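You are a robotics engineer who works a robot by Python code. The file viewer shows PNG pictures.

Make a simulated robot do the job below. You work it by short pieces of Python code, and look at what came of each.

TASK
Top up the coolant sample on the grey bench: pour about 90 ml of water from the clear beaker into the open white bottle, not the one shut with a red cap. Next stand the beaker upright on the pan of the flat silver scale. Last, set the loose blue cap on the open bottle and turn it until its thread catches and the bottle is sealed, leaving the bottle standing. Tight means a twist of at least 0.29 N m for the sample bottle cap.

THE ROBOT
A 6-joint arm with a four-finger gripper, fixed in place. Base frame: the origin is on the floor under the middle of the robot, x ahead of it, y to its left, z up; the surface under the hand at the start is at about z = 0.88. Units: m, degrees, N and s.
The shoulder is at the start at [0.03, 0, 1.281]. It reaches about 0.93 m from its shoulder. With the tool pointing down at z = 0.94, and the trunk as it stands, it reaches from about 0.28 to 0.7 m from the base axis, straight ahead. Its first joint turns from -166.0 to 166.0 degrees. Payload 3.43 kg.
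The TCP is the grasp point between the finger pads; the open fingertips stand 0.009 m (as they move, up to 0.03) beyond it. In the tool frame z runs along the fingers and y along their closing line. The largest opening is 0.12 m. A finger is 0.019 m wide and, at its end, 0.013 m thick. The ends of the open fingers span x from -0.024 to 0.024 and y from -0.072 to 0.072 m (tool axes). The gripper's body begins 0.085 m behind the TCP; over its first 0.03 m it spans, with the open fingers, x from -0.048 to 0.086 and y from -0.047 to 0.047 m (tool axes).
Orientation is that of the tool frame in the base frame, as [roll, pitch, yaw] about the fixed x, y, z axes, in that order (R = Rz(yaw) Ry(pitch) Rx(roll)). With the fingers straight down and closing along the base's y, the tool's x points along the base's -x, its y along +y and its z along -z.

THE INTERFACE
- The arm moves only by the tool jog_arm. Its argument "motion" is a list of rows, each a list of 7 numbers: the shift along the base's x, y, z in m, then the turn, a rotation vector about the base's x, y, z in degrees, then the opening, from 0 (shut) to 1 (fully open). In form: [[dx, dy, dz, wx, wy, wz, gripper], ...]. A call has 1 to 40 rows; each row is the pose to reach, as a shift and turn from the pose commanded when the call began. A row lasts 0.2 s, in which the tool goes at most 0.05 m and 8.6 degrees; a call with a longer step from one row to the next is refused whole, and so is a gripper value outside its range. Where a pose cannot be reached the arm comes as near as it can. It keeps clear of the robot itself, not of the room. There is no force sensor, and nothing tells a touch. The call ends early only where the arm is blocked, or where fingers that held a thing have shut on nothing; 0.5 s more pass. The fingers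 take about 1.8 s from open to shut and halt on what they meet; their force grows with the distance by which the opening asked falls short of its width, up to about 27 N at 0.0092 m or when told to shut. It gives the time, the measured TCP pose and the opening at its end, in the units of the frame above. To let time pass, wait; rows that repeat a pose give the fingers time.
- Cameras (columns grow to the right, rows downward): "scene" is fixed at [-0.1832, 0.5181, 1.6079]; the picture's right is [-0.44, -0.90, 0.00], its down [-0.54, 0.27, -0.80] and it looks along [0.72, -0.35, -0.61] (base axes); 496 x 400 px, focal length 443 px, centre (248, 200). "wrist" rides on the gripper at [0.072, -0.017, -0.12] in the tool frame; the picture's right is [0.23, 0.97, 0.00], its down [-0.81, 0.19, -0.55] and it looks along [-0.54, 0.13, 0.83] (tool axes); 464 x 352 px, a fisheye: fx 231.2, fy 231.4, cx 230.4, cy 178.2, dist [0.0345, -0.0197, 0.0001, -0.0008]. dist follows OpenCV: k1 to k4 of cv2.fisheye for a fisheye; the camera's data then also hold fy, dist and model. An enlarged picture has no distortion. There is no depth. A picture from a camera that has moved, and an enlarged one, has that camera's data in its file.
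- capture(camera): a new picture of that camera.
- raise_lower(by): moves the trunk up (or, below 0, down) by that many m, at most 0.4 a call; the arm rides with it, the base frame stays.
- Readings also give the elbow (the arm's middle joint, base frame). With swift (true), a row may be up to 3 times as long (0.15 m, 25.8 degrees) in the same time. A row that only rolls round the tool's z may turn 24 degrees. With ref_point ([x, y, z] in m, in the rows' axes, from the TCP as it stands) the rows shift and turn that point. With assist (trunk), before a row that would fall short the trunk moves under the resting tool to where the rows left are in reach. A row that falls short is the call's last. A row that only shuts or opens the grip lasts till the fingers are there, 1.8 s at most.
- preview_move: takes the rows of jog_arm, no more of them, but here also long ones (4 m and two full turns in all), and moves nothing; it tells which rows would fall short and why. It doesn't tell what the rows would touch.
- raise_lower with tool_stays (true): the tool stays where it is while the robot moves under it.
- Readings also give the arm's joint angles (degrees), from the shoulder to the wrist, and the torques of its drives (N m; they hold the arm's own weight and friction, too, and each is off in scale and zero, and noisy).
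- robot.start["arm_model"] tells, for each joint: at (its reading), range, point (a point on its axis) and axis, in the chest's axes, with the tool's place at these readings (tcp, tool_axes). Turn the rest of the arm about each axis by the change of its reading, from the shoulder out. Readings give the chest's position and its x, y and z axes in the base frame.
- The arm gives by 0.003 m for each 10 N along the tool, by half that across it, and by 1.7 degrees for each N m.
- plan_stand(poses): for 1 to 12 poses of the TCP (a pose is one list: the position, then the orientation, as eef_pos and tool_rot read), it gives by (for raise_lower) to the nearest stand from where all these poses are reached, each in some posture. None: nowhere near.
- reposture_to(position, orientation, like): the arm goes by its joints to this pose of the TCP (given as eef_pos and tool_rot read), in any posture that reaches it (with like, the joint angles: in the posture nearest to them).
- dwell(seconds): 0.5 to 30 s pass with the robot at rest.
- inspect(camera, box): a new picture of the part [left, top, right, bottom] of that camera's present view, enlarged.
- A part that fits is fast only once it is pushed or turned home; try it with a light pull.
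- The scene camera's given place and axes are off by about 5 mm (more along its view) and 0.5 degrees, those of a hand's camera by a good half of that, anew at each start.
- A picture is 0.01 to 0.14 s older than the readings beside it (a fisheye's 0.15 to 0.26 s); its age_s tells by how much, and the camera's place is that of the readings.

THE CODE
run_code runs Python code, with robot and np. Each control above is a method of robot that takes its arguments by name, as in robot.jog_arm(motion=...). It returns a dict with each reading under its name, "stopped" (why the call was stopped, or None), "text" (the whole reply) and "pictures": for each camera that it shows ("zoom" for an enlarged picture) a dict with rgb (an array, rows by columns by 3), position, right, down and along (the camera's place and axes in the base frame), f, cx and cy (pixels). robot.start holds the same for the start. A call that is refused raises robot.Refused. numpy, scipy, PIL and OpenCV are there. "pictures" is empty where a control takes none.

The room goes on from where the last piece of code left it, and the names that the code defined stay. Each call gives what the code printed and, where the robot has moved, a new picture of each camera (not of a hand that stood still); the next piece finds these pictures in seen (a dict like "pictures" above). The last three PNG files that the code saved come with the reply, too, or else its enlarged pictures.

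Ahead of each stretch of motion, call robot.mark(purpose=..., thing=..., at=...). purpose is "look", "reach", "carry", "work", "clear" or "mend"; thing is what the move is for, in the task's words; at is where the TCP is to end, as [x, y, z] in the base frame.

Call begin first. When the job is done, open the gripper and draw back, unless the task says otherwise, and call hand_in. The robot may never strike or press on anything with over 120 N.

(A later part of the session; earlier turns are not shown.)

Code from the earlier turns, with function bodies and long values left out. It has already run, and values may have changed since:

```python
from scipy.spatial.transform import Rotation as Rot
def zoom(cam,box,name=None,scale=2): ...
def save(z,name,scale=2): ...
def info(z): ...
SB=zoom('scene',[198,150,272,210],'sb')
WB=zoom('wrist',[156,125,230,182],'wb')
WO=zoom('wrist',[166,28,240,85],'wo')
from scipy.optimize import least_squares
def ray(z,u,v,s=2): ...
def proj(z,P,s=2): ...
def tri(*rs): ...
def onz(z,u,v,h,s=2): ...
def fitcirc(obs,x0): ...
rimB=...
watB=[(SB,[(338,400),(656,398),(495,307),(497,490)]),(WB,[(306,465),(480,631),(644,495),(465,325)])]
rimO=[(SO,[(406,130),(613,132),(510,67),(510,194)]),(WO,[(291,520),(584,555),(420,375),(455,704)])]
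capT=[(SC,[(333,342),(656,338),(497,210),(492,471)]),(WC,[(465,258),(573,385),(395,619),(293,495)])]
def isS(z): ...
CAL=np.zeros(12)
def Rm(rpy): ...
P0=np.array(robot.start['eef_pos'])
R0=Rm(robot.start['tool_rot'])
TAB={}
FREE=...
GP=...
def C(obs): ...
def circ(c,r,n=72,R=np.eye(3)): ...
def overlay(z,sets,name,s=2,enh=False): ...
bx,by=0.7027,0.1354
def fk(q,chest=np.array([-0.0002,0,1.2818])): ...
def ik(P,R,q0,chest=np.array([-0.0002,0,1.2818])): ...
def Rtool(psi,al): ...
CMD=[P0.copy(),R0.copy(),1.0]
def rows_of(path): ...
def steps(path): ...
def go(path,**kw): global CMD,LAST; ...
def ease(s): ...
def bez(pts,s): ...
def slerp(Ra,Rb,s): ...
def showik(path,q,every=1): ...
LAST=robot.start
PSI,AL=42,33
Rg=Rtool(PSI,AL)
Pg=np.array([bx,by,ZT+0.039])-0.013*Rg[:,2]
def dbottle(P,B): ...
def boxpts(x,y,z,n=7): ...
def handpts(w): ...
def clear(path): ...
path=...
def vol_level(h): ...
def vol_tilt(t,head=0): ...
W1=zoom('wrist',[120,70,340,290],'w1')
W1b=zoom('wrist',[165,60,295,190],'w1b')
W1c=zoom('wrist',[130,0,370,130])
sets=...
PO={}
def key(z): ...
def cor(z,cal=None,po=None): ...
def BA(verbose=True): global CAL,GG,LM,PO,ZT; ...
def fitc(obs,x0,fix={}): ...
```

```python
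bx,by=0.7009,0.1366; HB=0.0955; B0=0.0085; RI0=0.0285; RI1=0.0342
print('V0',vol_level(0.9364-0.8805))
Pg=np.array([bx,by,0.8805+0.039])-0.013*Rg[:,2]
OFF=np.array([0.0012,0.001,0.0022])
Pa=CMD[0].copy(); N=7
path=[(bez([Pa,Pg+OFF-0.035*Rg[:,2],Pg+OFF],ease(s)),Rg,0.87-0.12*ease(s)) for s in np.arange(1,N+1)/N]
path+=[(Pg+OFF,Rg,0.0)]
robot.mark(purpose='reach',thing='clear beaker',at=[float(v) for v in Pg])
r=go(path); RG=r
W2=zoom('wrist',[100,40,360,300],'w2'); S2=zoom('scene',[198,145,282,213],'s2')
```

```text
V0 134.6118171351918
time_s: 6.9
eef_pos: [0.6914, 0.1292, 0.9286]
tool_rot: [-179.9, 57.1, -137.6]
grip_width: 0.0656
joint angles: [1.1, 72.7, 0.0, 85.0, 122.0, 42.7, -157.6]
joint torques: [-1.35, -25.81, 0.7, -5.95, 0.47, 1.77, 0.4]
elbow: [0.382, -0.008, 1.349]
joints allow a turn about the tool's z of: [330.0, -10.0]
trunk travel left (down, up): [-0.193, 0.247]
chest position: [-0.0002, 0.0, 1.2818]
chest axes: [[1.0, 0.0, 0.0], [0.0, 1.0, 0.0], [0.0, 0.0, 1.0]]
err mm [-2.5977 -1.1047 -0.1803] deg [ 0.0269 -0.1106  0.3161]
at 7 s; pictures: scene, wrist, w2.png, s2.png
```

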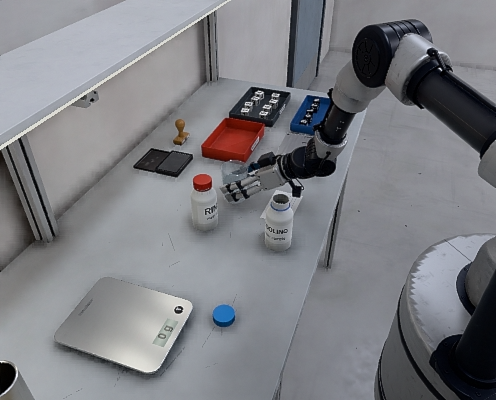

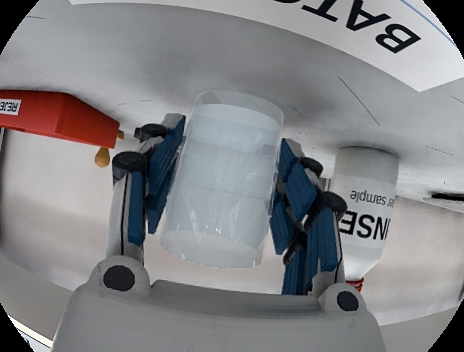

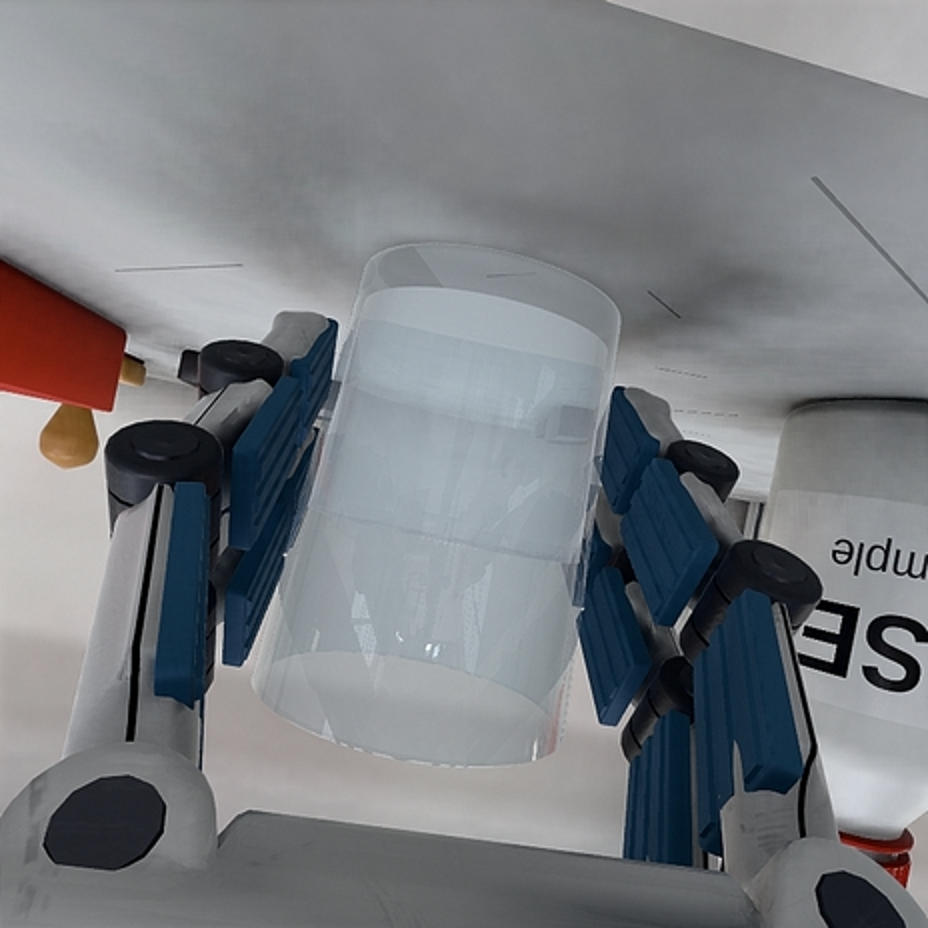

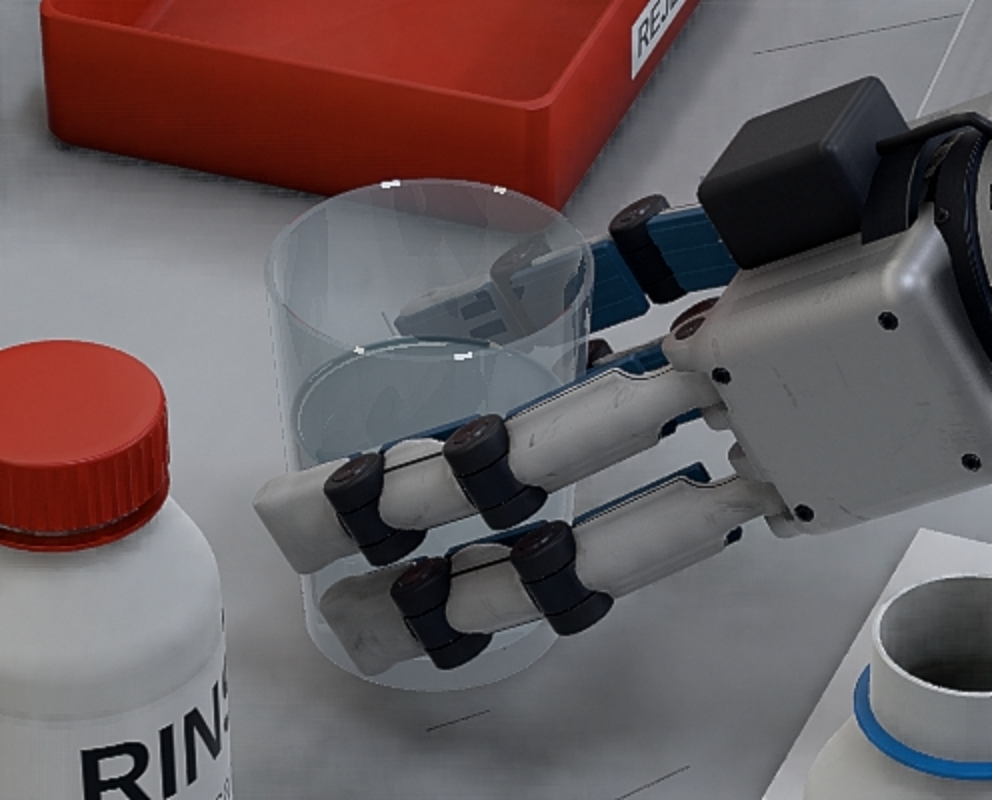

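```python
def pose(r): return np.array(r['eef_pos']),Rm(r['tool_rot'])
def curve_res(z,P,pts):
    uv=proj(z,P); a=uv; d=np.roll(uv,-1,0)-a; out=[]
    mm=2*z['f']/abs((P.mean(0)-z['position'])@z['along'])/1000
    for p in pts:
        t=np.clip(((p-a)*d).sum(1)/(d*d).sum(1),0,1); e=a+t[:,None]*d-p; j=np.argmin((e*e).sum(1))
        out.append(np.sign(d[j,0]*e[j,1]-d[j,1]*e[j,0])*np.linalg.norm(e[j])/mm)
    return out
BC={'rim':(HB,0.036),'ib':(B0,RI0),'ob':(0.0005,0.0299)}
def bsets(p,R,n=36): return [circ(p+R[:,2]*h,r_,n,R) for h,r_ in BC.values()]
def fitbeaker(obs,p,R):
    obs=[(cor(z),k,pts) for z,k,pts in obs]
    def un(x): return p+x[:3],R@Rot.from_rotvec([x[3],x[4],0]).as_matrix()
    def res(x):
        pp,RR=un(x); out=[]
        for z,k,pts in obs: out+=curve_res(z,circ(pp+RR[:,2]*BC[k][0],BC[k][1],360,RR),pts)
        return np.array(out)
    s=least_squares(res,np.zeros(5),x_scale=0.001); print('shift',s.x[:3]*1000,'tilt',np.degrees(s.x[3:]),'res',np.round(s.fun,2)); return un(s.x)
Rz=lambda a: Rot.from_euler('z',a,degrees=True).as_matrix()
Ry=lambda a: Rot.from_euler('y',a,degrees=True).as_matrix()
pb,Rb=fitbeaker([(W2,'rim',[(251,682),(550,745),(330,651),(460,767),(330,738),(500,690)]),(W2,'ob',[(430,242),(366,265),(540,260),(620,318)]),(W2,'ib',[(420,285),(540,305),(370,295)]),(S2,'rim',[(265,272),(430,179),(595,270),(435,360)]),(S2,'ob',[(435,690)])],np.array([bx,by,0.8805]),Rz(PSI))
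pt,Rt=pose(RG); BT=(Rt.T@(pb-pt),Rt.T@Rb); print(BT)
overlay(W2,bsets(pb,Rb),'o1',enh=(120,220))
PH=56
hd=Rz(PH)[:,0]; OB=np.array([0.4912,0.1203,1.0133]); RB=np.array([0.630,0.2497,1.0165])
LIP=np.array([0.0355,0,HB])
def tool_from_beaker(p,R):
    Rt=R@BT[1].T; return p-Rt@BT[0],Rt
def beaker_at_lip(L,t,ph=None):
    R=Rz(PH if ph is None else ph)@Ry(t); return L-R@LIP,R
BP=np.concatenate([circ([0,0,h],0.030+0.0061*h/HB,48) for h in np.linspace(0,HB,40)])
L0=pb+Rb@LIP; L1=OB-0.008*hd+[0,0,0.024]
def carry(s):
    e=ease(s/0.93)
    L=bez([L0,L0+[0,0,0.11],[0.66,0.12,1.10],[0.53,0.03,1.09],L1-0.055*hd+[0,0,0.04],L1],e)
    t=44*ease((s-0.48)/0.52)
    p,R=beaker_at_lip(L,t,PSI+(PH-PSI)*ease((s-0.15)/0.55))
    return p,R,t
N=26; path=[]
for s in np.arange(1,N+1)/N:
    p,R,t=carry(s); a,b=tool_from_beaker(p,R); path.append((a+OFF,b,0.0))
    Q=BP@R.T+p; print(round(t,1),p,round(dbottle(Q,OB),4),round(dbottle(Q,RB),3),np.array(list(clear([(a,b,0.55)]))))
print(steps(path)); q=showik(path,np.array(LAST['joint angles']))
```

```text
shift [-3.3178  2.6729  1.1438] tilt [ 0.4242 -0.1374] res [ 0.16 -1.13 -0.55  0.84  0.26 -1.57 -0.18 -0.07 -0.33 -0.17 -0.15 -0.6   0.1  -0.69  0.85  0.72 -0.76  0.45]
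(array([0.0333, 0.0033, 0.035 ]), array([[-0.5452, -0.01  , -0.8383],
       [-0.0055,  0.9999, -0.0083],
       [ 0.8383,  0.0001, -0.5452]]))
0.0 [0.6979 0.1386 0.8844] 0.1389 0.062 [[0.043 0.044 0.015]]
0.0 [0.6976 0.1384 0.892 ] 0.1388 0.062 [[0.045 0.044 0.022]]
0.0 [0.6967 0.1378 0.9033] 0.1385 0.063 [[0.049 0.044 0.034]]
0.0 [0.6945 0.1363 0.917 ] 0.137 0.064 [[0.052 0.045 0.047]]
0.0 [0.6902 0.1334 0.9316] 0.1335 0.065 [[0.055 0.048 0.062]]
0.0 [0.6832 0.1284 0.946 ] 0.1272 0.067 [[0.058 0.052 0.076]]
0.0 [0.673  0.1213 0.9591] 0.1177 0.071 [[0.06  0.058 0.089]]
0.0 [0.6592 0.1121 0.9701] 0.1048 0.077 [[0.062 0.068 0.1  ]]
0.0 [0.6417 0.101  0.9788] 0.0889 0.086 [[0.056 0.079 0.109]]
0.0 [0.6211 0.0889 0.9849] 0.0713 0.098 [[0.048 0.095 0.115]]
0.0 [0.5981 0.0765 0.9886] 0.0536 0.114 [[0.038 0.115 0.119]]
0.0 [0.5738 0.0651 0.99  ] 0.0379 0.131 [[0.028 0.136 0.12 ]]
0.2 [0.5492 0.0553 0.9896] 0.026 0.148 [[0.021 0.156 0.12 ]]
1.5 [0.5248 0.0467 0.9883] 0.0196 0.166 [[0.02  0.175 0.119]]
4.0 [0.502  0.0399 0.9865] 0.019 0.182 [[0.025 0.191 0.117]]
7.4 [0.482  0.0353 0.9845] 0.0228 0.194 [[0.031 0.204 0.115]]
11.5 [0.4657 0.033  0.9828] 0.0271 0.201 [[0.036 0.209 0.113]]
16.0 [0.4533 0.0327 0.9815] 0.0296 0.202 [[0.039 0.211 0.112]]
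20.8 [0.4448 0.0339 0.9808] 0.0283 0.198 [[0.04  0.21  0.111]]
25.7 [0.4398 0.0358 0.9809] 0.0236 0.192 [[0.04  0.208 0.111]]
30.4 [0.4376 0.0377 0.9818] 0.0178 0.185 [[0.038 0.204 0.112]]
34.7 [0.437  0.0392 0.9835] 0.0128 0.179 [[0.036 0.2   0.113]]
38.5 [0.437  0.0398 0.986 ] 0.0093 0.174 [[0.034 0.198 0.115]]
41.4 [0.4365 0.0392 0.9892] 0.0083 0.172 [[0.034 0.198 0.118]]
43.3 [0.4356 0.0379 0.9922] 0.0091 0.172 [[0.035 0.199 0.121]]
44.0 [0.4353 0.0375 0.9933] 0.0094 0.172 [[0.035 0.199 0.122]]
(26, np.float64(0.0267421543468782), np.float64(4.865533316110104))
0 [0.6927 0.1298 0.9337] [   1.   72.    0.   85.  122.   42. -157.] wrist [ 0.5382 -0.0092  1.0689]
1 [0.6925 0.1297 0.9412] [   1.   71.   -0.   86.  121.   42. -157.] wrist [ 0.538  -0.0094  1.0764]
2 [0.6916 0.1291 0.9525] [   1.   69.   -0.   87.  121.   42. -157.] wrist [ 0.5371 -0.01    1.0878]
3 [0.6893 0.1276 0.9662] [   1.   67.   -0.   89.  121.   42. -156.] wrist [ 0.5348 -0.0115  1.1014]
4 [0.6851 0.1246 0.9808] [   2.   65.   -0.   91.  120.   42. -156.] wrist [ 0.5311 -0.0151  1.116 ]
5 [0.6782 0.1196 0.9952] [   2.   62.   -0.   94.  118.   42. -155.] wrist [ 0.5257 -0.0216  1.1304]
6 [0.6682 0.1124 1.0083] [   4.   60.   -0.   97.  116.   43. -155.] wrist [ 0.5178 -0.0312  1.1435]
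7 [0.6545 0.103  1.0193] [   5.   57.   -0.  100.  114.   45. -155.] wrist [ 0.5069 -0.0434  1.1545]
8 [0.6373 0.0919 1.028 ] [   7.   55.   -0.  103.  112.   46. -156.] wrist [ 0.493  -0.0578  1.1632]
9 [0.6169 0.0796 1.0341] [   9.   53.   -0.  107.  109.   48. -158.] wrist [ 0.4764 -0.0736  1.1694]
10 [0.5942 0.0671 1.0378] [  12.   52.   -0.  110.  107.   50. -160.] wrist [ 0.4575 -0.0896  1.173 ]
11 [0.5701 0.0555 1.0392] [  14.   50.   -0.  114.  104.   52. -162.] wrist [ 0.4375 -0.1046  1.1744]
12 [0.5459 0.0457 1.0388] [  17.   49.   -0.  117.  102.   53. -165.] wrist [ 0.4176 -0.1172  1.1747]
13 [0.5225 0.0379 1.0377] [  19.   48.   -0.  120.  100.   53. -166.] wrist [ 0.3998 -0.1253  1.1785]
14 [0.501  0.0327 1.0363] [  20.   46.   -0.  123.   98.   51. -167.] wrist [ 0.3852 -0.1278  1.1858]
15 [0.4828 0.0304 1.0348] [  20.   44.   -0.  126.   96.   48. -167.] wrist [ 0.3747 -0.1244  1.1956]
16 [0.4684 0.0309 1.0333] [  19.   42.   -0.  128.   95.   44. -166.] wrist [ 0.3687 -0.1152  1.2071]
17 [0.4582 0.0338 1.032 ] [  17.   39.   -0.  130.   94.   39. -163.] wrist [ 0.3672 -0.1009  1.2193]
18 [0.4519 0.0383 1.031 ] [  14.   37.   -0.  130.   92.   34. -159.] wrist [ 0.3701 -0.0829  1.2312]
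19 [0.4493 0.0436 1.0303] [  10.   35.   -0.  130.   88.   28. -151.] wrist [ 0.3772 -0.0631  1.2423]
20 [0.4492 0.0487 1.0302] [   7.   34.   -0.  129.   81.   24. -141.] wrist [ 0.3871 -0.0432  1.252 ]
21 [0.4505 0.0531 1.0307] [   4.   34.   -0.  127.   69.   21. -126.] wrist [ 0.398  -0.0247  1.2603]
22 [0.4521 0.0561 1.032 ] [   1.   33.   -0.  125.   55.   19. -110.] wrist [ 0.408  -0.0091  1.2671]
23 [0.4529 0.0573 1.0341] [ -0.  33.  -0. 124.  43.  19. -96.] wrist [0.4156 0.0022 1.273 ]
24 [0.4528 0.0572 1.0363] [ -1.  33.  -0. 123.  35.  20. -88.] wrist [0.42   0.0087 1.2773]
25 [0.4528 0.0572 1.0371] [ -2.  33.  -0. 123.  32.  20. -85.] wrist [0.4216 0.0111 1.2788]
at 7 s; pictures: o1.png
```

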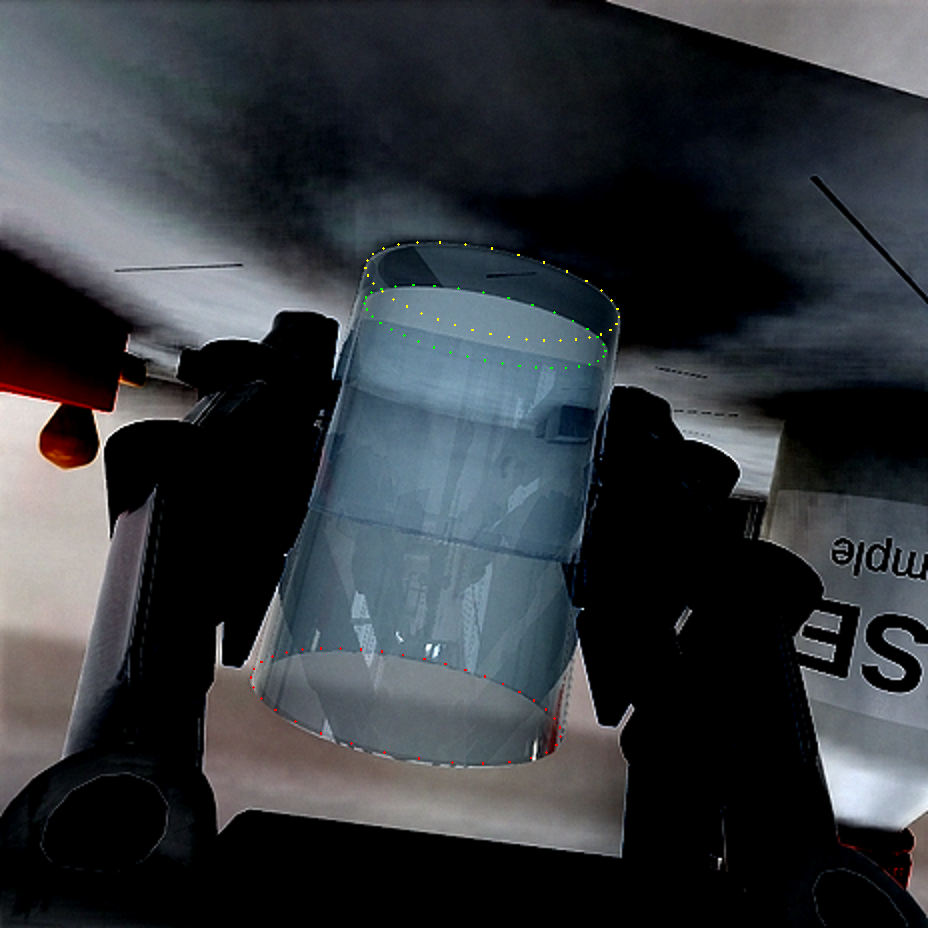

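```python
PH=55; hd=Rz(PH)[:,0]; L1=OB-0.009*hd+[0,0,0.026]
def carry(s):
    e=ease(s)
    L=bez([L0,L0+[0,0,0.11],[0.65,0.10,1.10],[0.51,0.015,1.09],L1-0.05*hd+[0,0,0.038],L1],e)
    t=44*ease((s-0.45)/0.55)
    p,R=beaker_at_lip(L,t,PSI+(PH-PSI)*ease((s-0.25)/0.6))
    return p,R,t
N=27; path=[]; cl=[]
for s in np.arange(1,N+1)/N:
    p,R,t=carry(s); a,b=tool_from_beaker(p,R); path.append((a+OFF,b,0.0))
    Q=BP@R.T+p; cl.append([dbottle(Q,OB),list(clear([(a,b,0.55)]))[0][0]])
cl=np.array(cl); print(cl.T)
q=np.array(LAST['joint angles']); qs=[]
for p,R,g in path: q=ik(p,R,q); qs.append(q)
qs=np.array(qs); print(qs.min(0),qs.max(0),steps(path))
if cl[:,0].min()>0.009 and cl[:,1].min()>0.015 and qs[:,6].min()>-167:
    robot.mark(purpose='carry',thing='clear beaker to the open white bottle',at=[float(v) for v in path[-1][0]])
    r=go(path)
    W3=zoom('wrist',[100,40,360,300],'w3'); S3=zoom('scene',[250,145,350,226],'s3')
```

```text
[[0.1389 0.1388 0.1386 0.1375 0.1348 0.1299 0.1223 0.1118 0.0988 0.0837 0.0678 0.0524 0.0392 0.0302 0.0266 0.028  0.0329 0.0381 0.0415 0.0398 0.0359
  0.0308 0.025  0.0197 0.0153 0.0125 0.0116]
 [0.043  0.044  0.049  0.051  0.053  0.055  0.057  0.058  0.058  0.052  0.045  0.036  0.029  0.025  0.026  0.03   0.036  0.042  0.046  0.048  0.048
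  0.046  0.044  0.041  0.038  0.036  0.036 ]]
[  -1.6896   31.456    -0.       85.0663   32.1512   19.1412 -166.3118] [ 18.5718  72.1578   0.     130.6042 121.7341  50.6468 -83.7842] (27, np.float64(0.025151870927053507), np.float64(4.509752357810001))
time_s: 12.7
eef_pos: [0.4502, 0.0571, 1.0372]
tool_rot: [-179.8, 13.0, -124.3]
grip_width: 0.0656
joint angles: [-1.6, 32.1, 0.0, 123.7, 33.2, 19.1, -84.9]
joint torques: [-0.59, -17.88, 0.53, -5.27, 0.15, -0.14, 0.35]
elbow: [0.25, 0.0056, 1.5635]
joints allow a turn about the tool's z of: [260.0, -90.0]
trunk travel left (down, up): [-0.193, 0.247]
chest position: [0.0003, 0.0001, 1.2818]
chest axes: [[1.0, 0.0, -0.0004], [0.0, 1.0, -0.0001], [0.0004, 0.0001, 1.0]]
err mm [-0.8972  0.0186 -1.8725] deg [-0.008  -0.0808  0.0954]
at 13 s; pictures: scene, wrist, w3.png, s3.png
```

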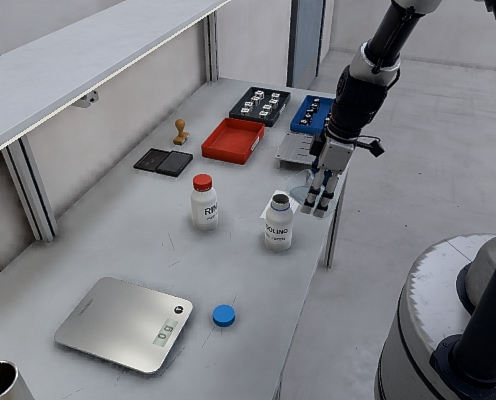

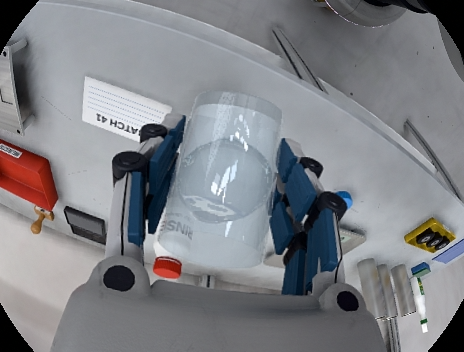

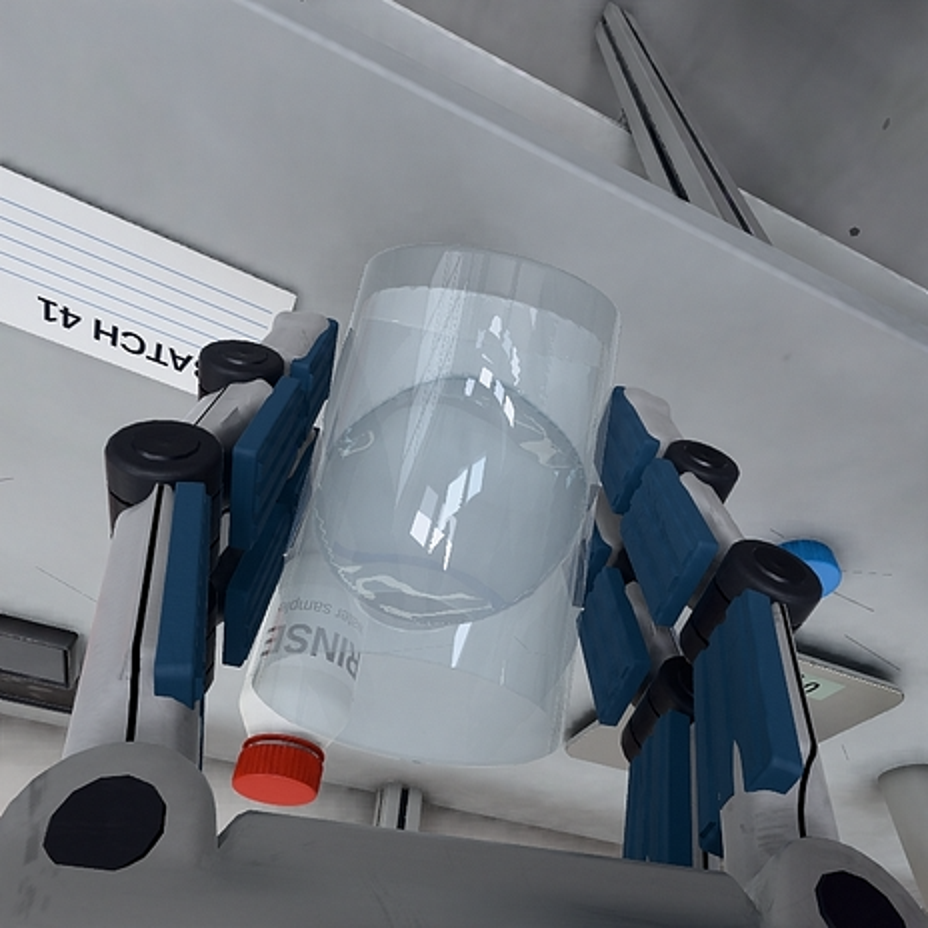

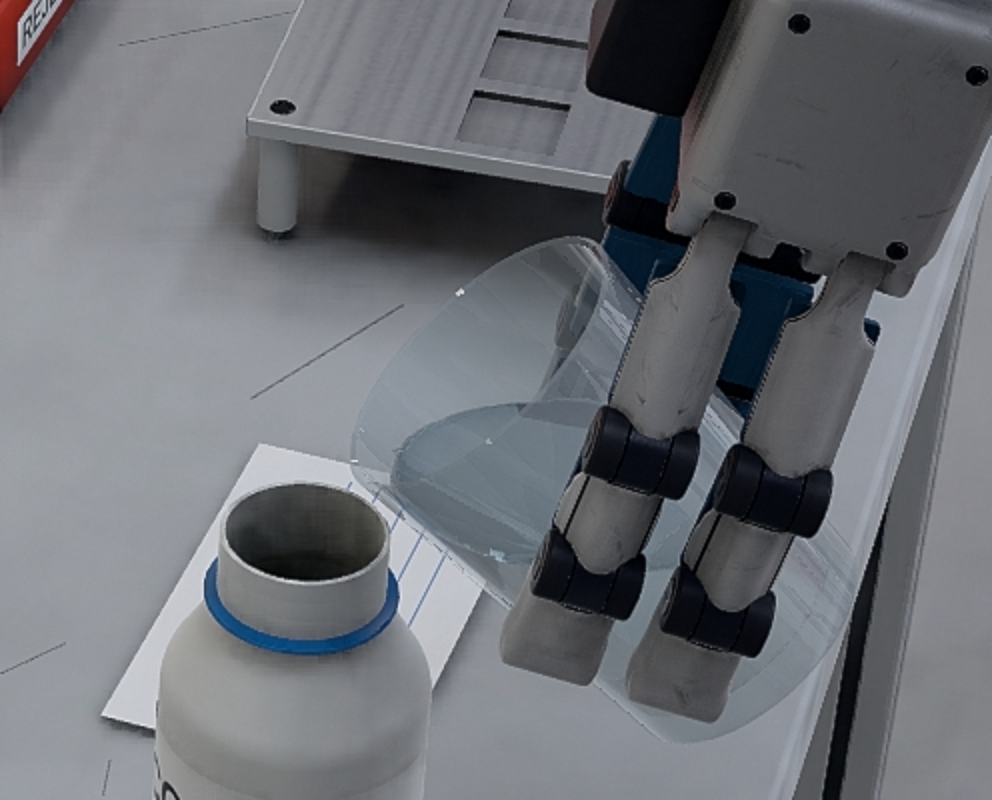

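```python
def beaker_now(r=None):
    pt,Rt=pose(LAST if r is None else r); return pt+Rt@BT[0],Rt@BT[1]
pb,Rb=beaker_now()
def lowlip(pb,Rb,r_=0.0355):
    c=circ(pb+Rb[:,2]*HB,r_,720,Rb); return c[np.argmin(c[:,2])]
print('lip rel',Rz(PH).T@(lowlip(pb,Rb)-OB),'tilt',np.degrees(np.arccos(Rb[2,2])))
overlay(S3,bsets(pb,Rb)+[circ(OB,0.0191,36)],'o1')
W3b=zoom('wrist',[70,50,190,170])
LMp=np.array([LM[k] for k in LM])
overlay(W3b,[LMp],'o2'); print({k:proj(cor(W3b),LM[k])[0] for k in ['pa','pb','s10']})
W3c=zoom('wrist',[140,140,290,290])
overlay(W3c,bsets(pb,Rb)+[circ(OB,0.0191,36),circ(RB,0.0217,24)],'o3',enh=(110,210))
```

```text
lip rel [-0.008   0.0005  0.0264] tilt 43.96030257741097
{'pa': array([230.0876, 577.5431]), 'pb': array([206.0581, 269.821 ]), 's10': array([136.0499, 572.6529])}
at 14 s; pictures: o1.png, o2.png, o3.png
```

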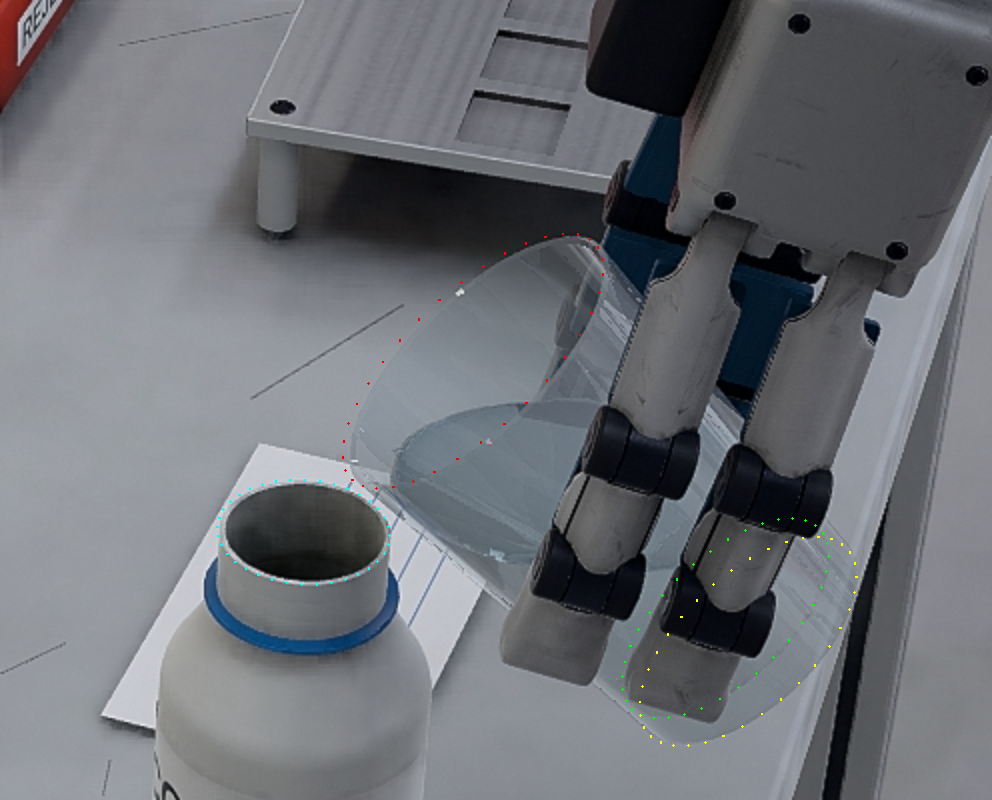

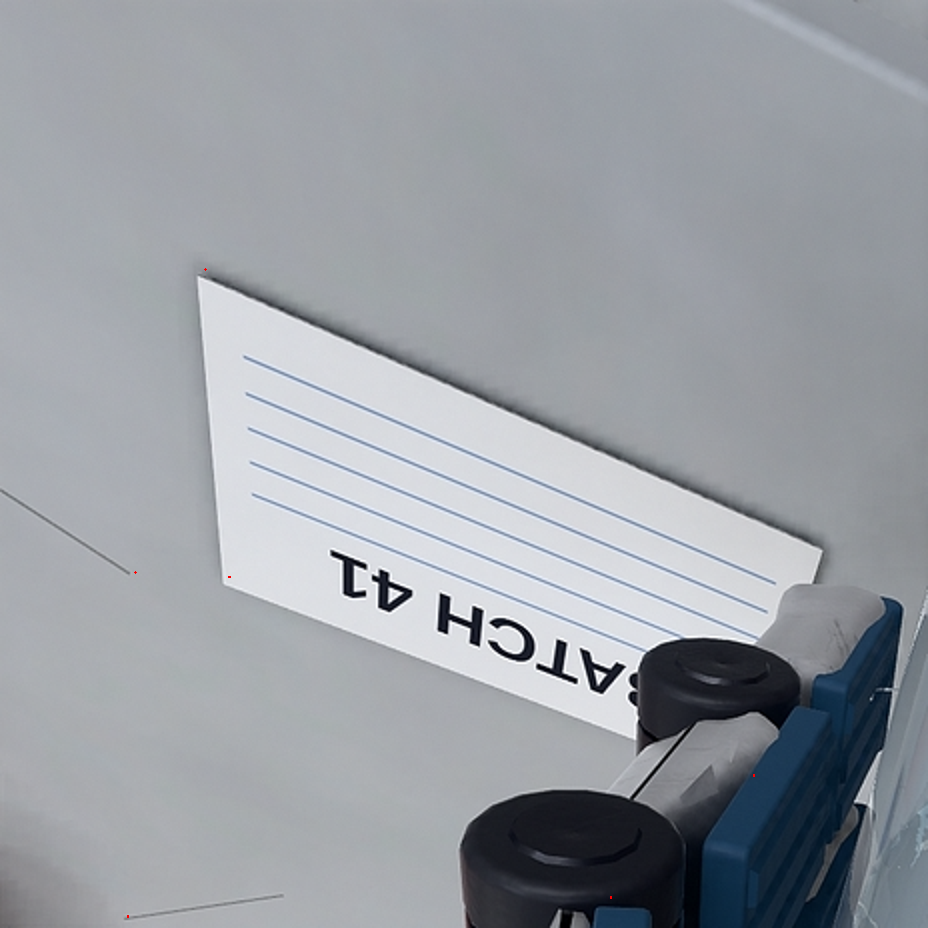

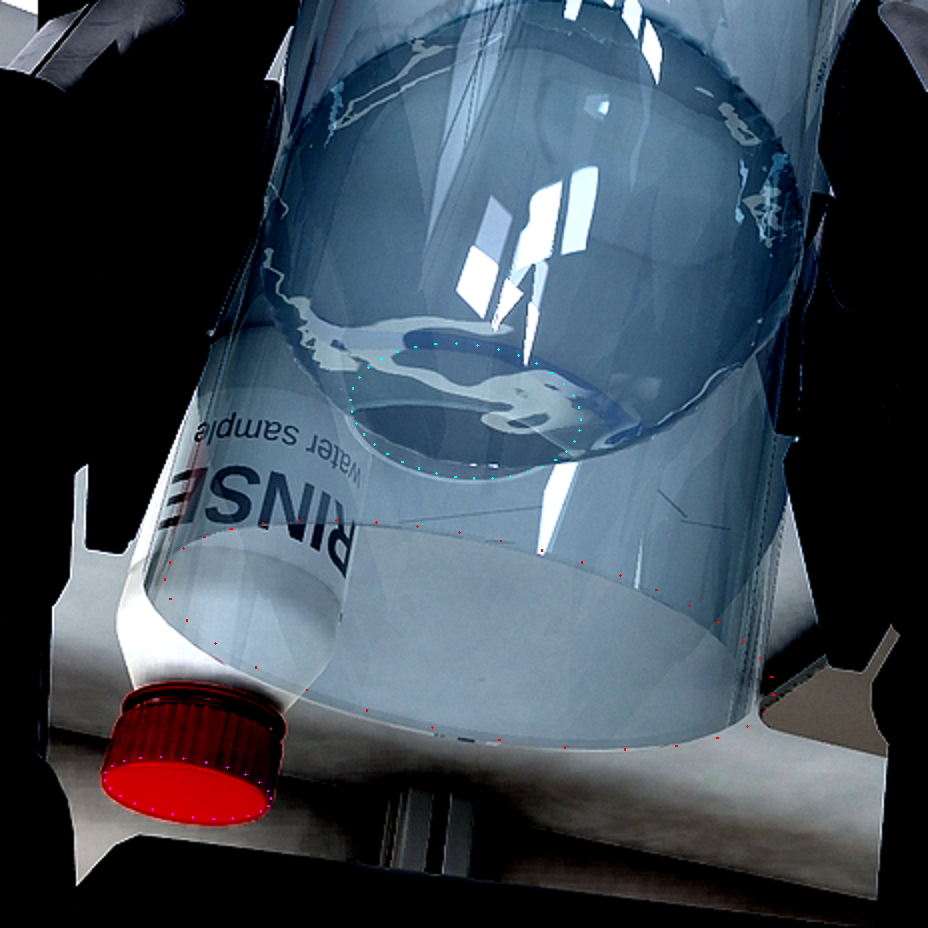

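```python
TAB['pa'].append((W3b,(223,583))); TAB['pb'].append((W3b,(198,276))); TAB['s10'].append((W3b,(130,573))); TAB['t9'].append((W3b,(124,918)))
TAB['pd']=[(WO,(189,682)),(W3b,(823,550))]; TAB['u1']=[(W1b,(130,163)),(W3b,(284,896))]
TAB['t0'].append((W3c,(658,490))); TAB['t1'].append((W3c,(683,516)))
print({k:proj(cor(W3c),LM[k])[0] for k in ['t0','t1','s1','s2','s3','s4','s5','s6']})
TAB['t0'].pop(); TAB['t1'].pop()
FREE['red'].append((W3c,(187,790)))
BA()
o,_=fitc(rimO,[0.492,0.119,1.013,0.02]); print(o); OB=o[:3]
pb,Rb=fitbeaker([(W3c,'rim',[(145,585),(200,535),(330,521),(470,535),(650,588),(755,695),(600,751),(450,741),(320,698),(200,645)]),(W3,'ob',[(430,242),(366,265),(540,260),(620,318)]),(W3,'ib',[(420,285),(540,305)]),(S3,'rim',[(351,460),(461,289),(575,236),(392,360)]),(S3,'ob',[(685,743),(790,693)])],pb,Rb)
pt,Rt=pose(LAST); BT=(Rt.T@(pb-pt),Rt.T@Rb); print(BT)
print('lip rel',Rz(PH).T@(lowlip(pb,Rb)-OB),'tilt',np.degrees(np.arccos(Rb[2,2])), Rz(PH).T@Rb)
def waterline(pb,Rb,zl,n=72):
    out=[]
    for a in np.linspace(0,2*np.pi,n,endpoint=False):
        u=Rb[:,0]*np.cos(a)+Rb[:,1]*np.sin(a); A=pb+Rb[:,2]*B0+u*RI0; B=pb+Rb[:,2]*HB+u*RI1
        t=(zl-A[2])/(B[2]-A[2])
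        if 0<=t<=1: out.append(A+t*(B-A))
    return np.array(out)
from scipy.optimize import brentq
def level_for(V,pb,Rb):
    t=np.degrees(np.arccos(Rb[2,2])); return lowlip(pb,Rb,RI1)[2]+brentq(lambda h:vol_tilt(t,h)-V,-0.09,0.02)
overlay(S3,[waterline(pb,Rb,level_for(134.6,pb,Rb))]+bsets(pb,Rb),'o1')
overlay(W3c,[waterline(pb,Rb,level_for(134.6,pb,Rb))]+bsets(pb,Rb),'o3',enh=(110,210))
```

```text
{'t0': array([ 11.5102, 179.1112]), 't1': array([ 47.0518, 214.4729]), 's1': array([400.7572, 519.94  ]), 's2': array([563.8809, 502.9517]), 's3': array([355.7785, 254.7416]), 's4': array([453.6467, 266.1411]), 's5': array([658.6184, 488.396 ]), 's6': array([684.7916, 514.9357])}
cost 17.81617044739363 big []
CAL [-0.0041 -0.0039  0.0111 -0.0075 -0.0053 -0.007   0.0012 -0.0029  0.0022 -0.0022  0.0053 -0.0012] 
sd [0.0019 0.0016 0.0027 0.0013 0.0021 0.0018 0.0004 0.0007 0.001  0.0021 0.0023 0.0015 0.001 ] 
ZT 0.8806754014357859 
G [ 0.0237  0.0046  0.0606  0.0093  0.0244  0.0315 -0.0883  0.0252  0.0727 -0.0214  0.025   0.0737 -0.0553] 
PO [array([ 0.0001, -0.0002, -0.0001,  0.    ,  0.0002,  0.0004]), array([ 0.0003, -0.    , -0.    ,  0.0002,  0.0012,  0.0001]), array([-0.0006,  0.0002,  0.0001, -0.0009, -0.0005,  0.0002])]
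{'d1': array([0.3807, 0.4245, 0.8992]), 'd2': array([0.364 , 0.4077, 0.8994]), 'd3': array([0.3216, 0.4502, 0.8995]), 'd4': array([0.3387, 0.4668, 0.8991]), 'red': array([0.6304, 0.2497, 1.0161])}
[0.4919 0.1205 1.0133 0.0191]
shift [ 1.4323 -1.7435 -0.308 ] tilt [-0.2292  0.1539] res [ 0.25 -0.39 -0.36 -0.14  0.06 -0.52  0.26  0.69 -0.48 -0.19  0.19  0.08  0.19  0.33  0.07 -0.21  0.38  0.69  0.97  0.54  0.19  0.49]
(array([0.0339, 0.0012, 0.0352]), array([[-0.5429, -0.0066, -0.8398],
       [-0.0055,  1.    , -0.0044],
       [ 0.8398,  0.0023, -0.5429]]))
lip rel [-0.009  -0.0006  0.0258] tilt 44.11505230378385 [[ 0.718  -0.0044  0.6961]
 [ 0.0003  1.      0.006 ]
 [-0.6961 -0.0041  0.7179]]
at 14 s; pictures: o1.png, o3.png
```

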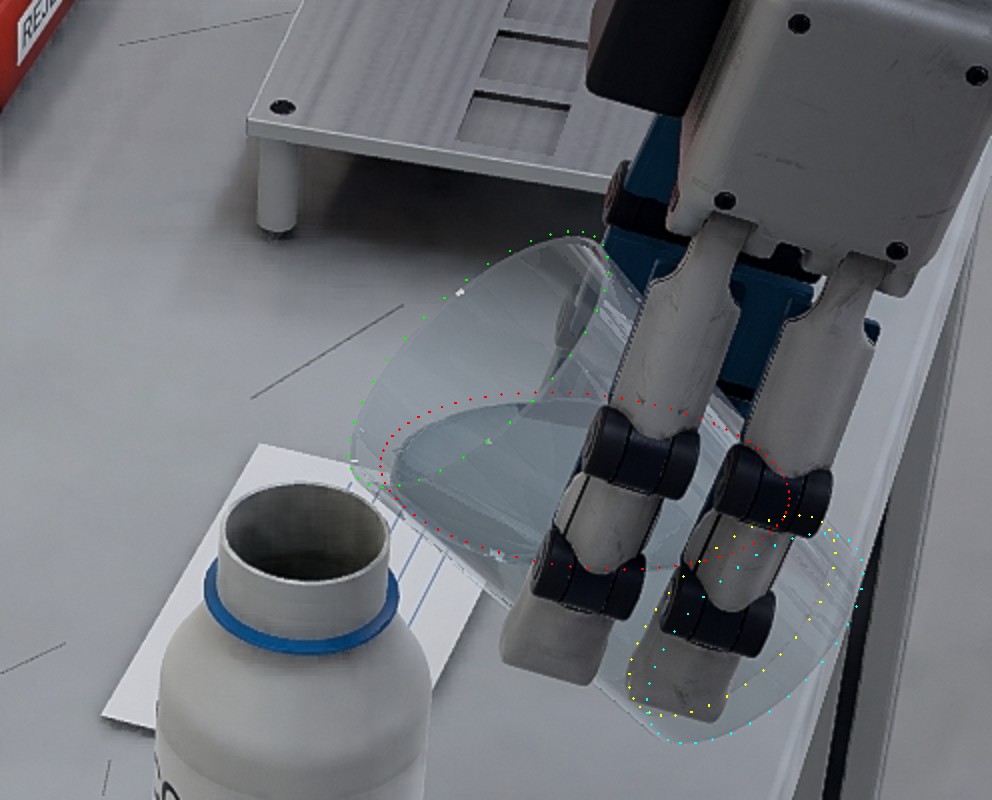

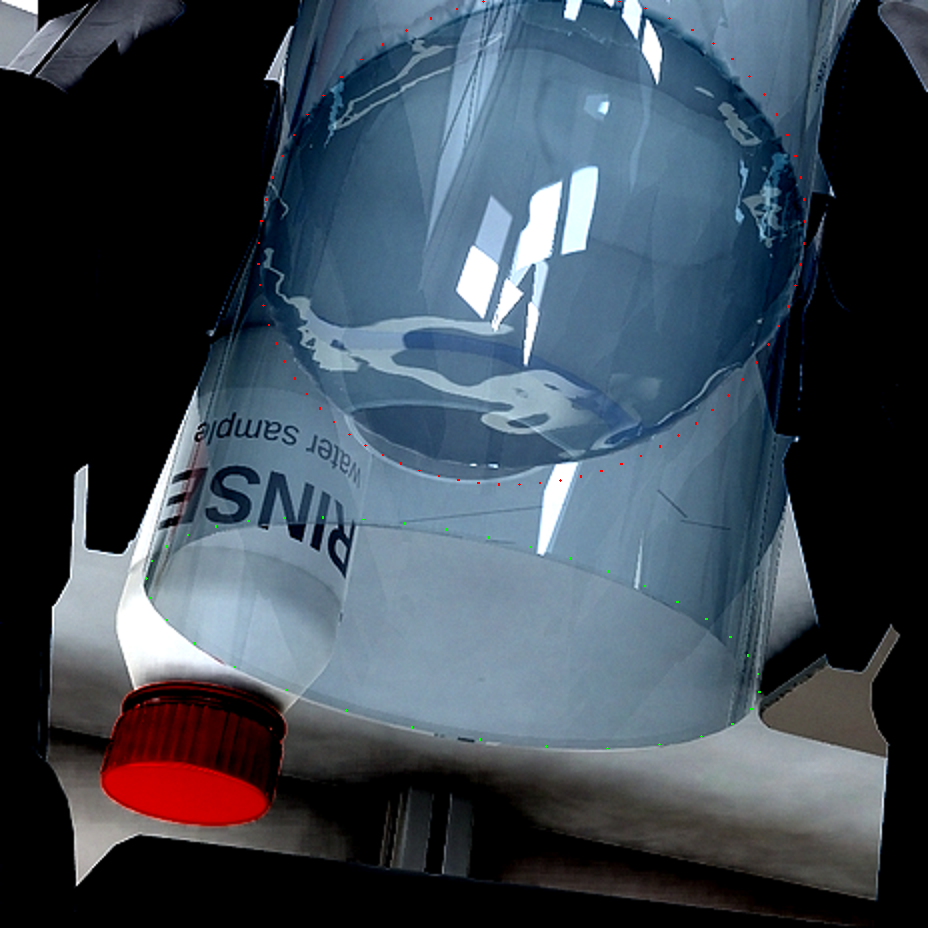

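```python
TAB['s5'].append((W3c,(658,490))); TAB['s6'].append((W3c,(683,516)))
OFF=CMD[0]-np.array(LAST['eef_pos']); print(OFF)
def pourpose(t,back,up):
    p,R=beaker_at_lip(OB-back*hd+[0,0,up],t); a,b=tool_from_beaker(p,R)
    return (a+OFF,b,0.0),dbottle(BP@R.T+p,OB),list(clear([(a,b,0.55)]))[0][0]
def lip_up(t): return np.interp(t,[44,50,60,72],[0.026,0.017,0.0135,0.011])
def lip_back(t): return np.interp(t,[44,50,72],[0.009,0.0045,0.0045])
for t in [44,47,50,55,60,66,72]: print(t,pourpose(t,lip_back(t),lip_up(t))[1:])
ts=[44.8,46.1,47.5,48.8,49.8,50.5]+list(np.arange(51,58.01,0.4))
path=[pourpose(t,lip_back(t),lip_up(t))[0] for t in ts]
print(steps(path))
robot.mark(purpose='work',thing='pour water from the clear beaker into the open white bottle',at=[float(v) for v in pourpose(71,0.0045,0.011)[0][0]])
r=go(path); T_=ts[-1]
S4=zoom('scene',[258,165,332,225],'s4'); W4=zoom('wrist',[140,100,310,270],'w4')
```

```text
[ 0.0009 -0.      0.0019]
44 (np.float64(0.011571044654951132), np.float64(0.036))
47 (np.float64(0.008008317998068374), np.float64(0.035))
50 (np.float64(0.00420579887753914), np.float64(0.034))
55 (np.float64(0.004764002400272026), np.float64(0.036))
60 (np.float64(0.004844967343550464), np.float64(0.037))
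66 (np.float64(0.005794438187614932), np.float64(0.038))
72 (np.float64(0.006342920651324292), np.float64(0.039))
(24, np.float64(0.0013451053029246561), np.float64(1.3999999999999986))
time_s: 18.5
eef_pos: [0.4526, 0.0627, 1.0424]
tool_rot: [179.9, -0.6, -124.7]
grip_width: 0.0656
joint angles: [-8.5, 34.3, 0.0, 115.0, -0.5, 31.1, -46.3]
joint torques: [-1.89, -19.34, 0.3, -5.58, -0.13, -0.09, 0.35]
elbow: [0.2587, 0.0355, 1.5536]
joints allow a turn about the tool's z of: [220.0, -120.0]
trunk travel left (down, up): [-0.193, 0.247]
chest position: [-0.0001, 0.0, 1.2818]
chest axes: [[1.0, 0.0, -0.0001], [0.0, 1.0, 0.0], [0.0001, 0.0, 1.0]]
err mm [-0.9725  0.0475 -0.9623] deg [ 0.0491 -0.0756 -0.0805]
at 19 s; pictures: scene, wrist, s4.png, w4.png
```

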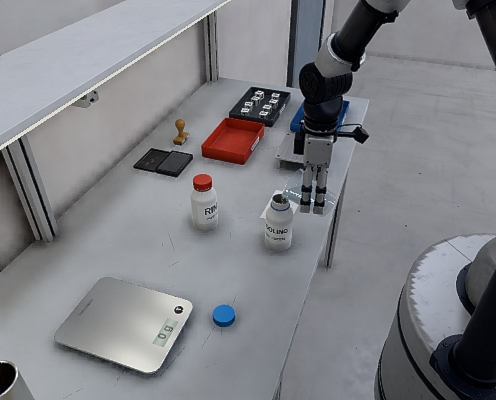

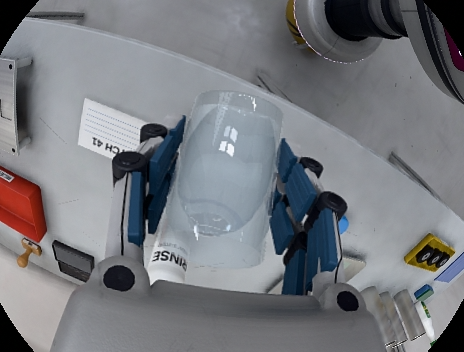

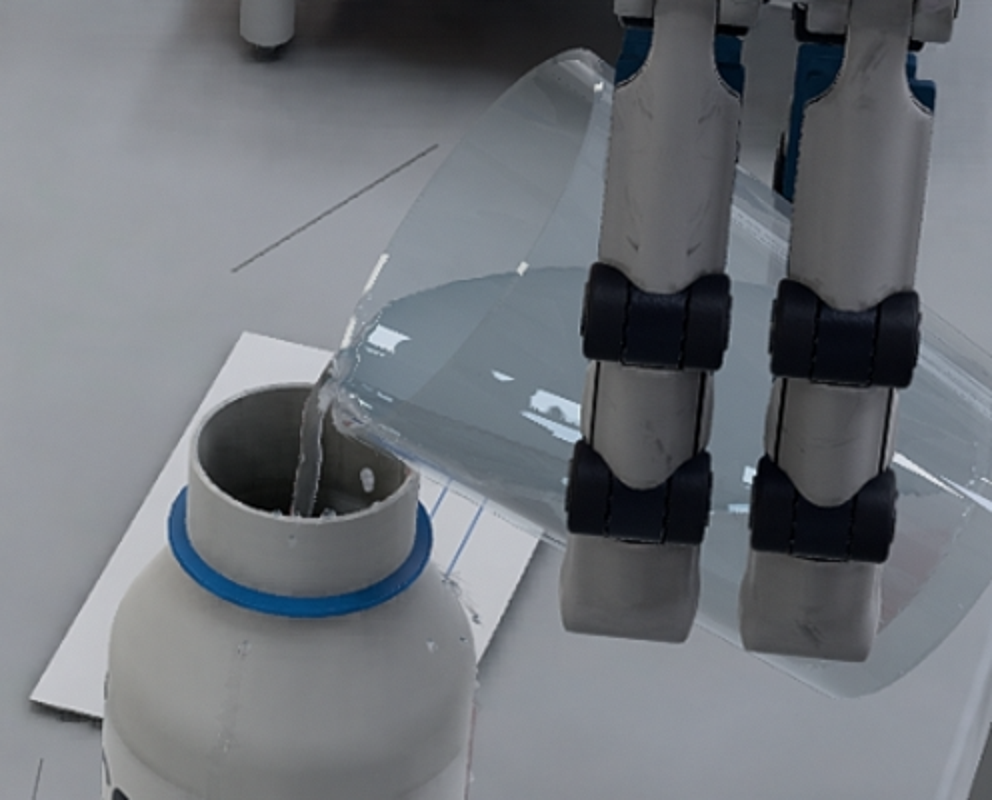

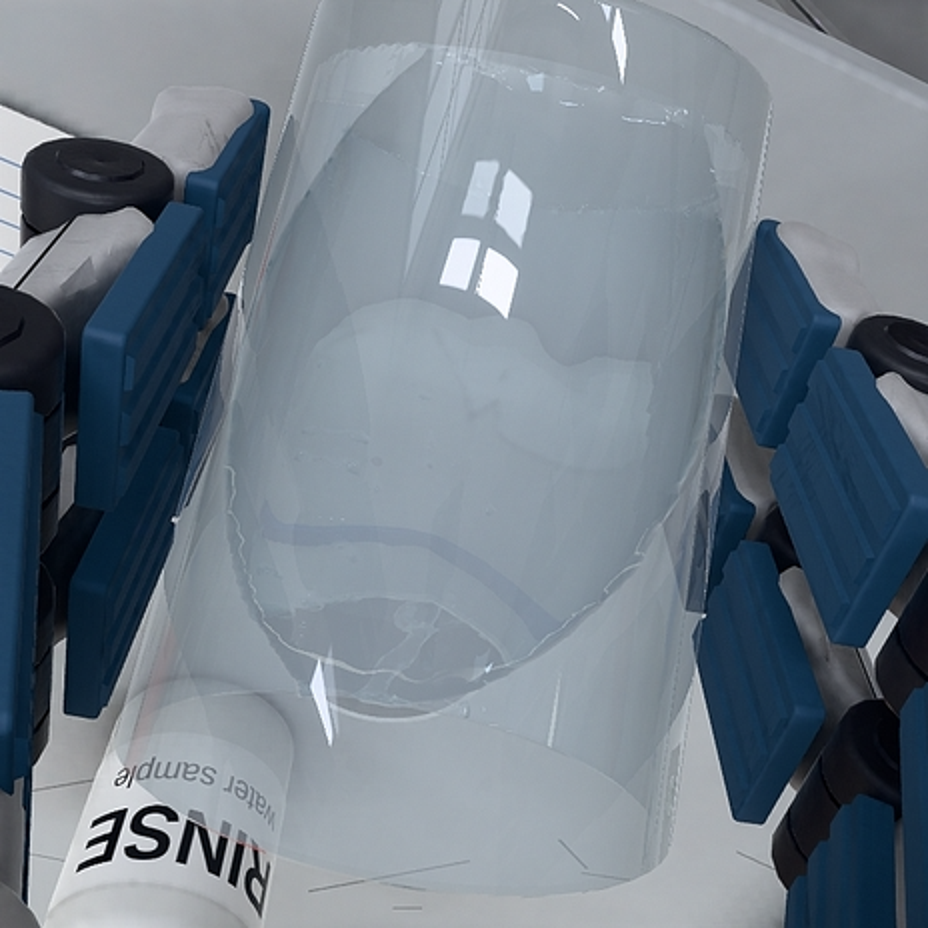

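```python
S5=zoom('scene',[250,180,332,260],'s5'); S5b=zoom('scene',[266,182,312,222],'s5b'); W5=zoom('wrist',[140,80,310,270],'w5')
```

```text
at 23 s; pictures: s5.png, s5b.png, w5.png
```

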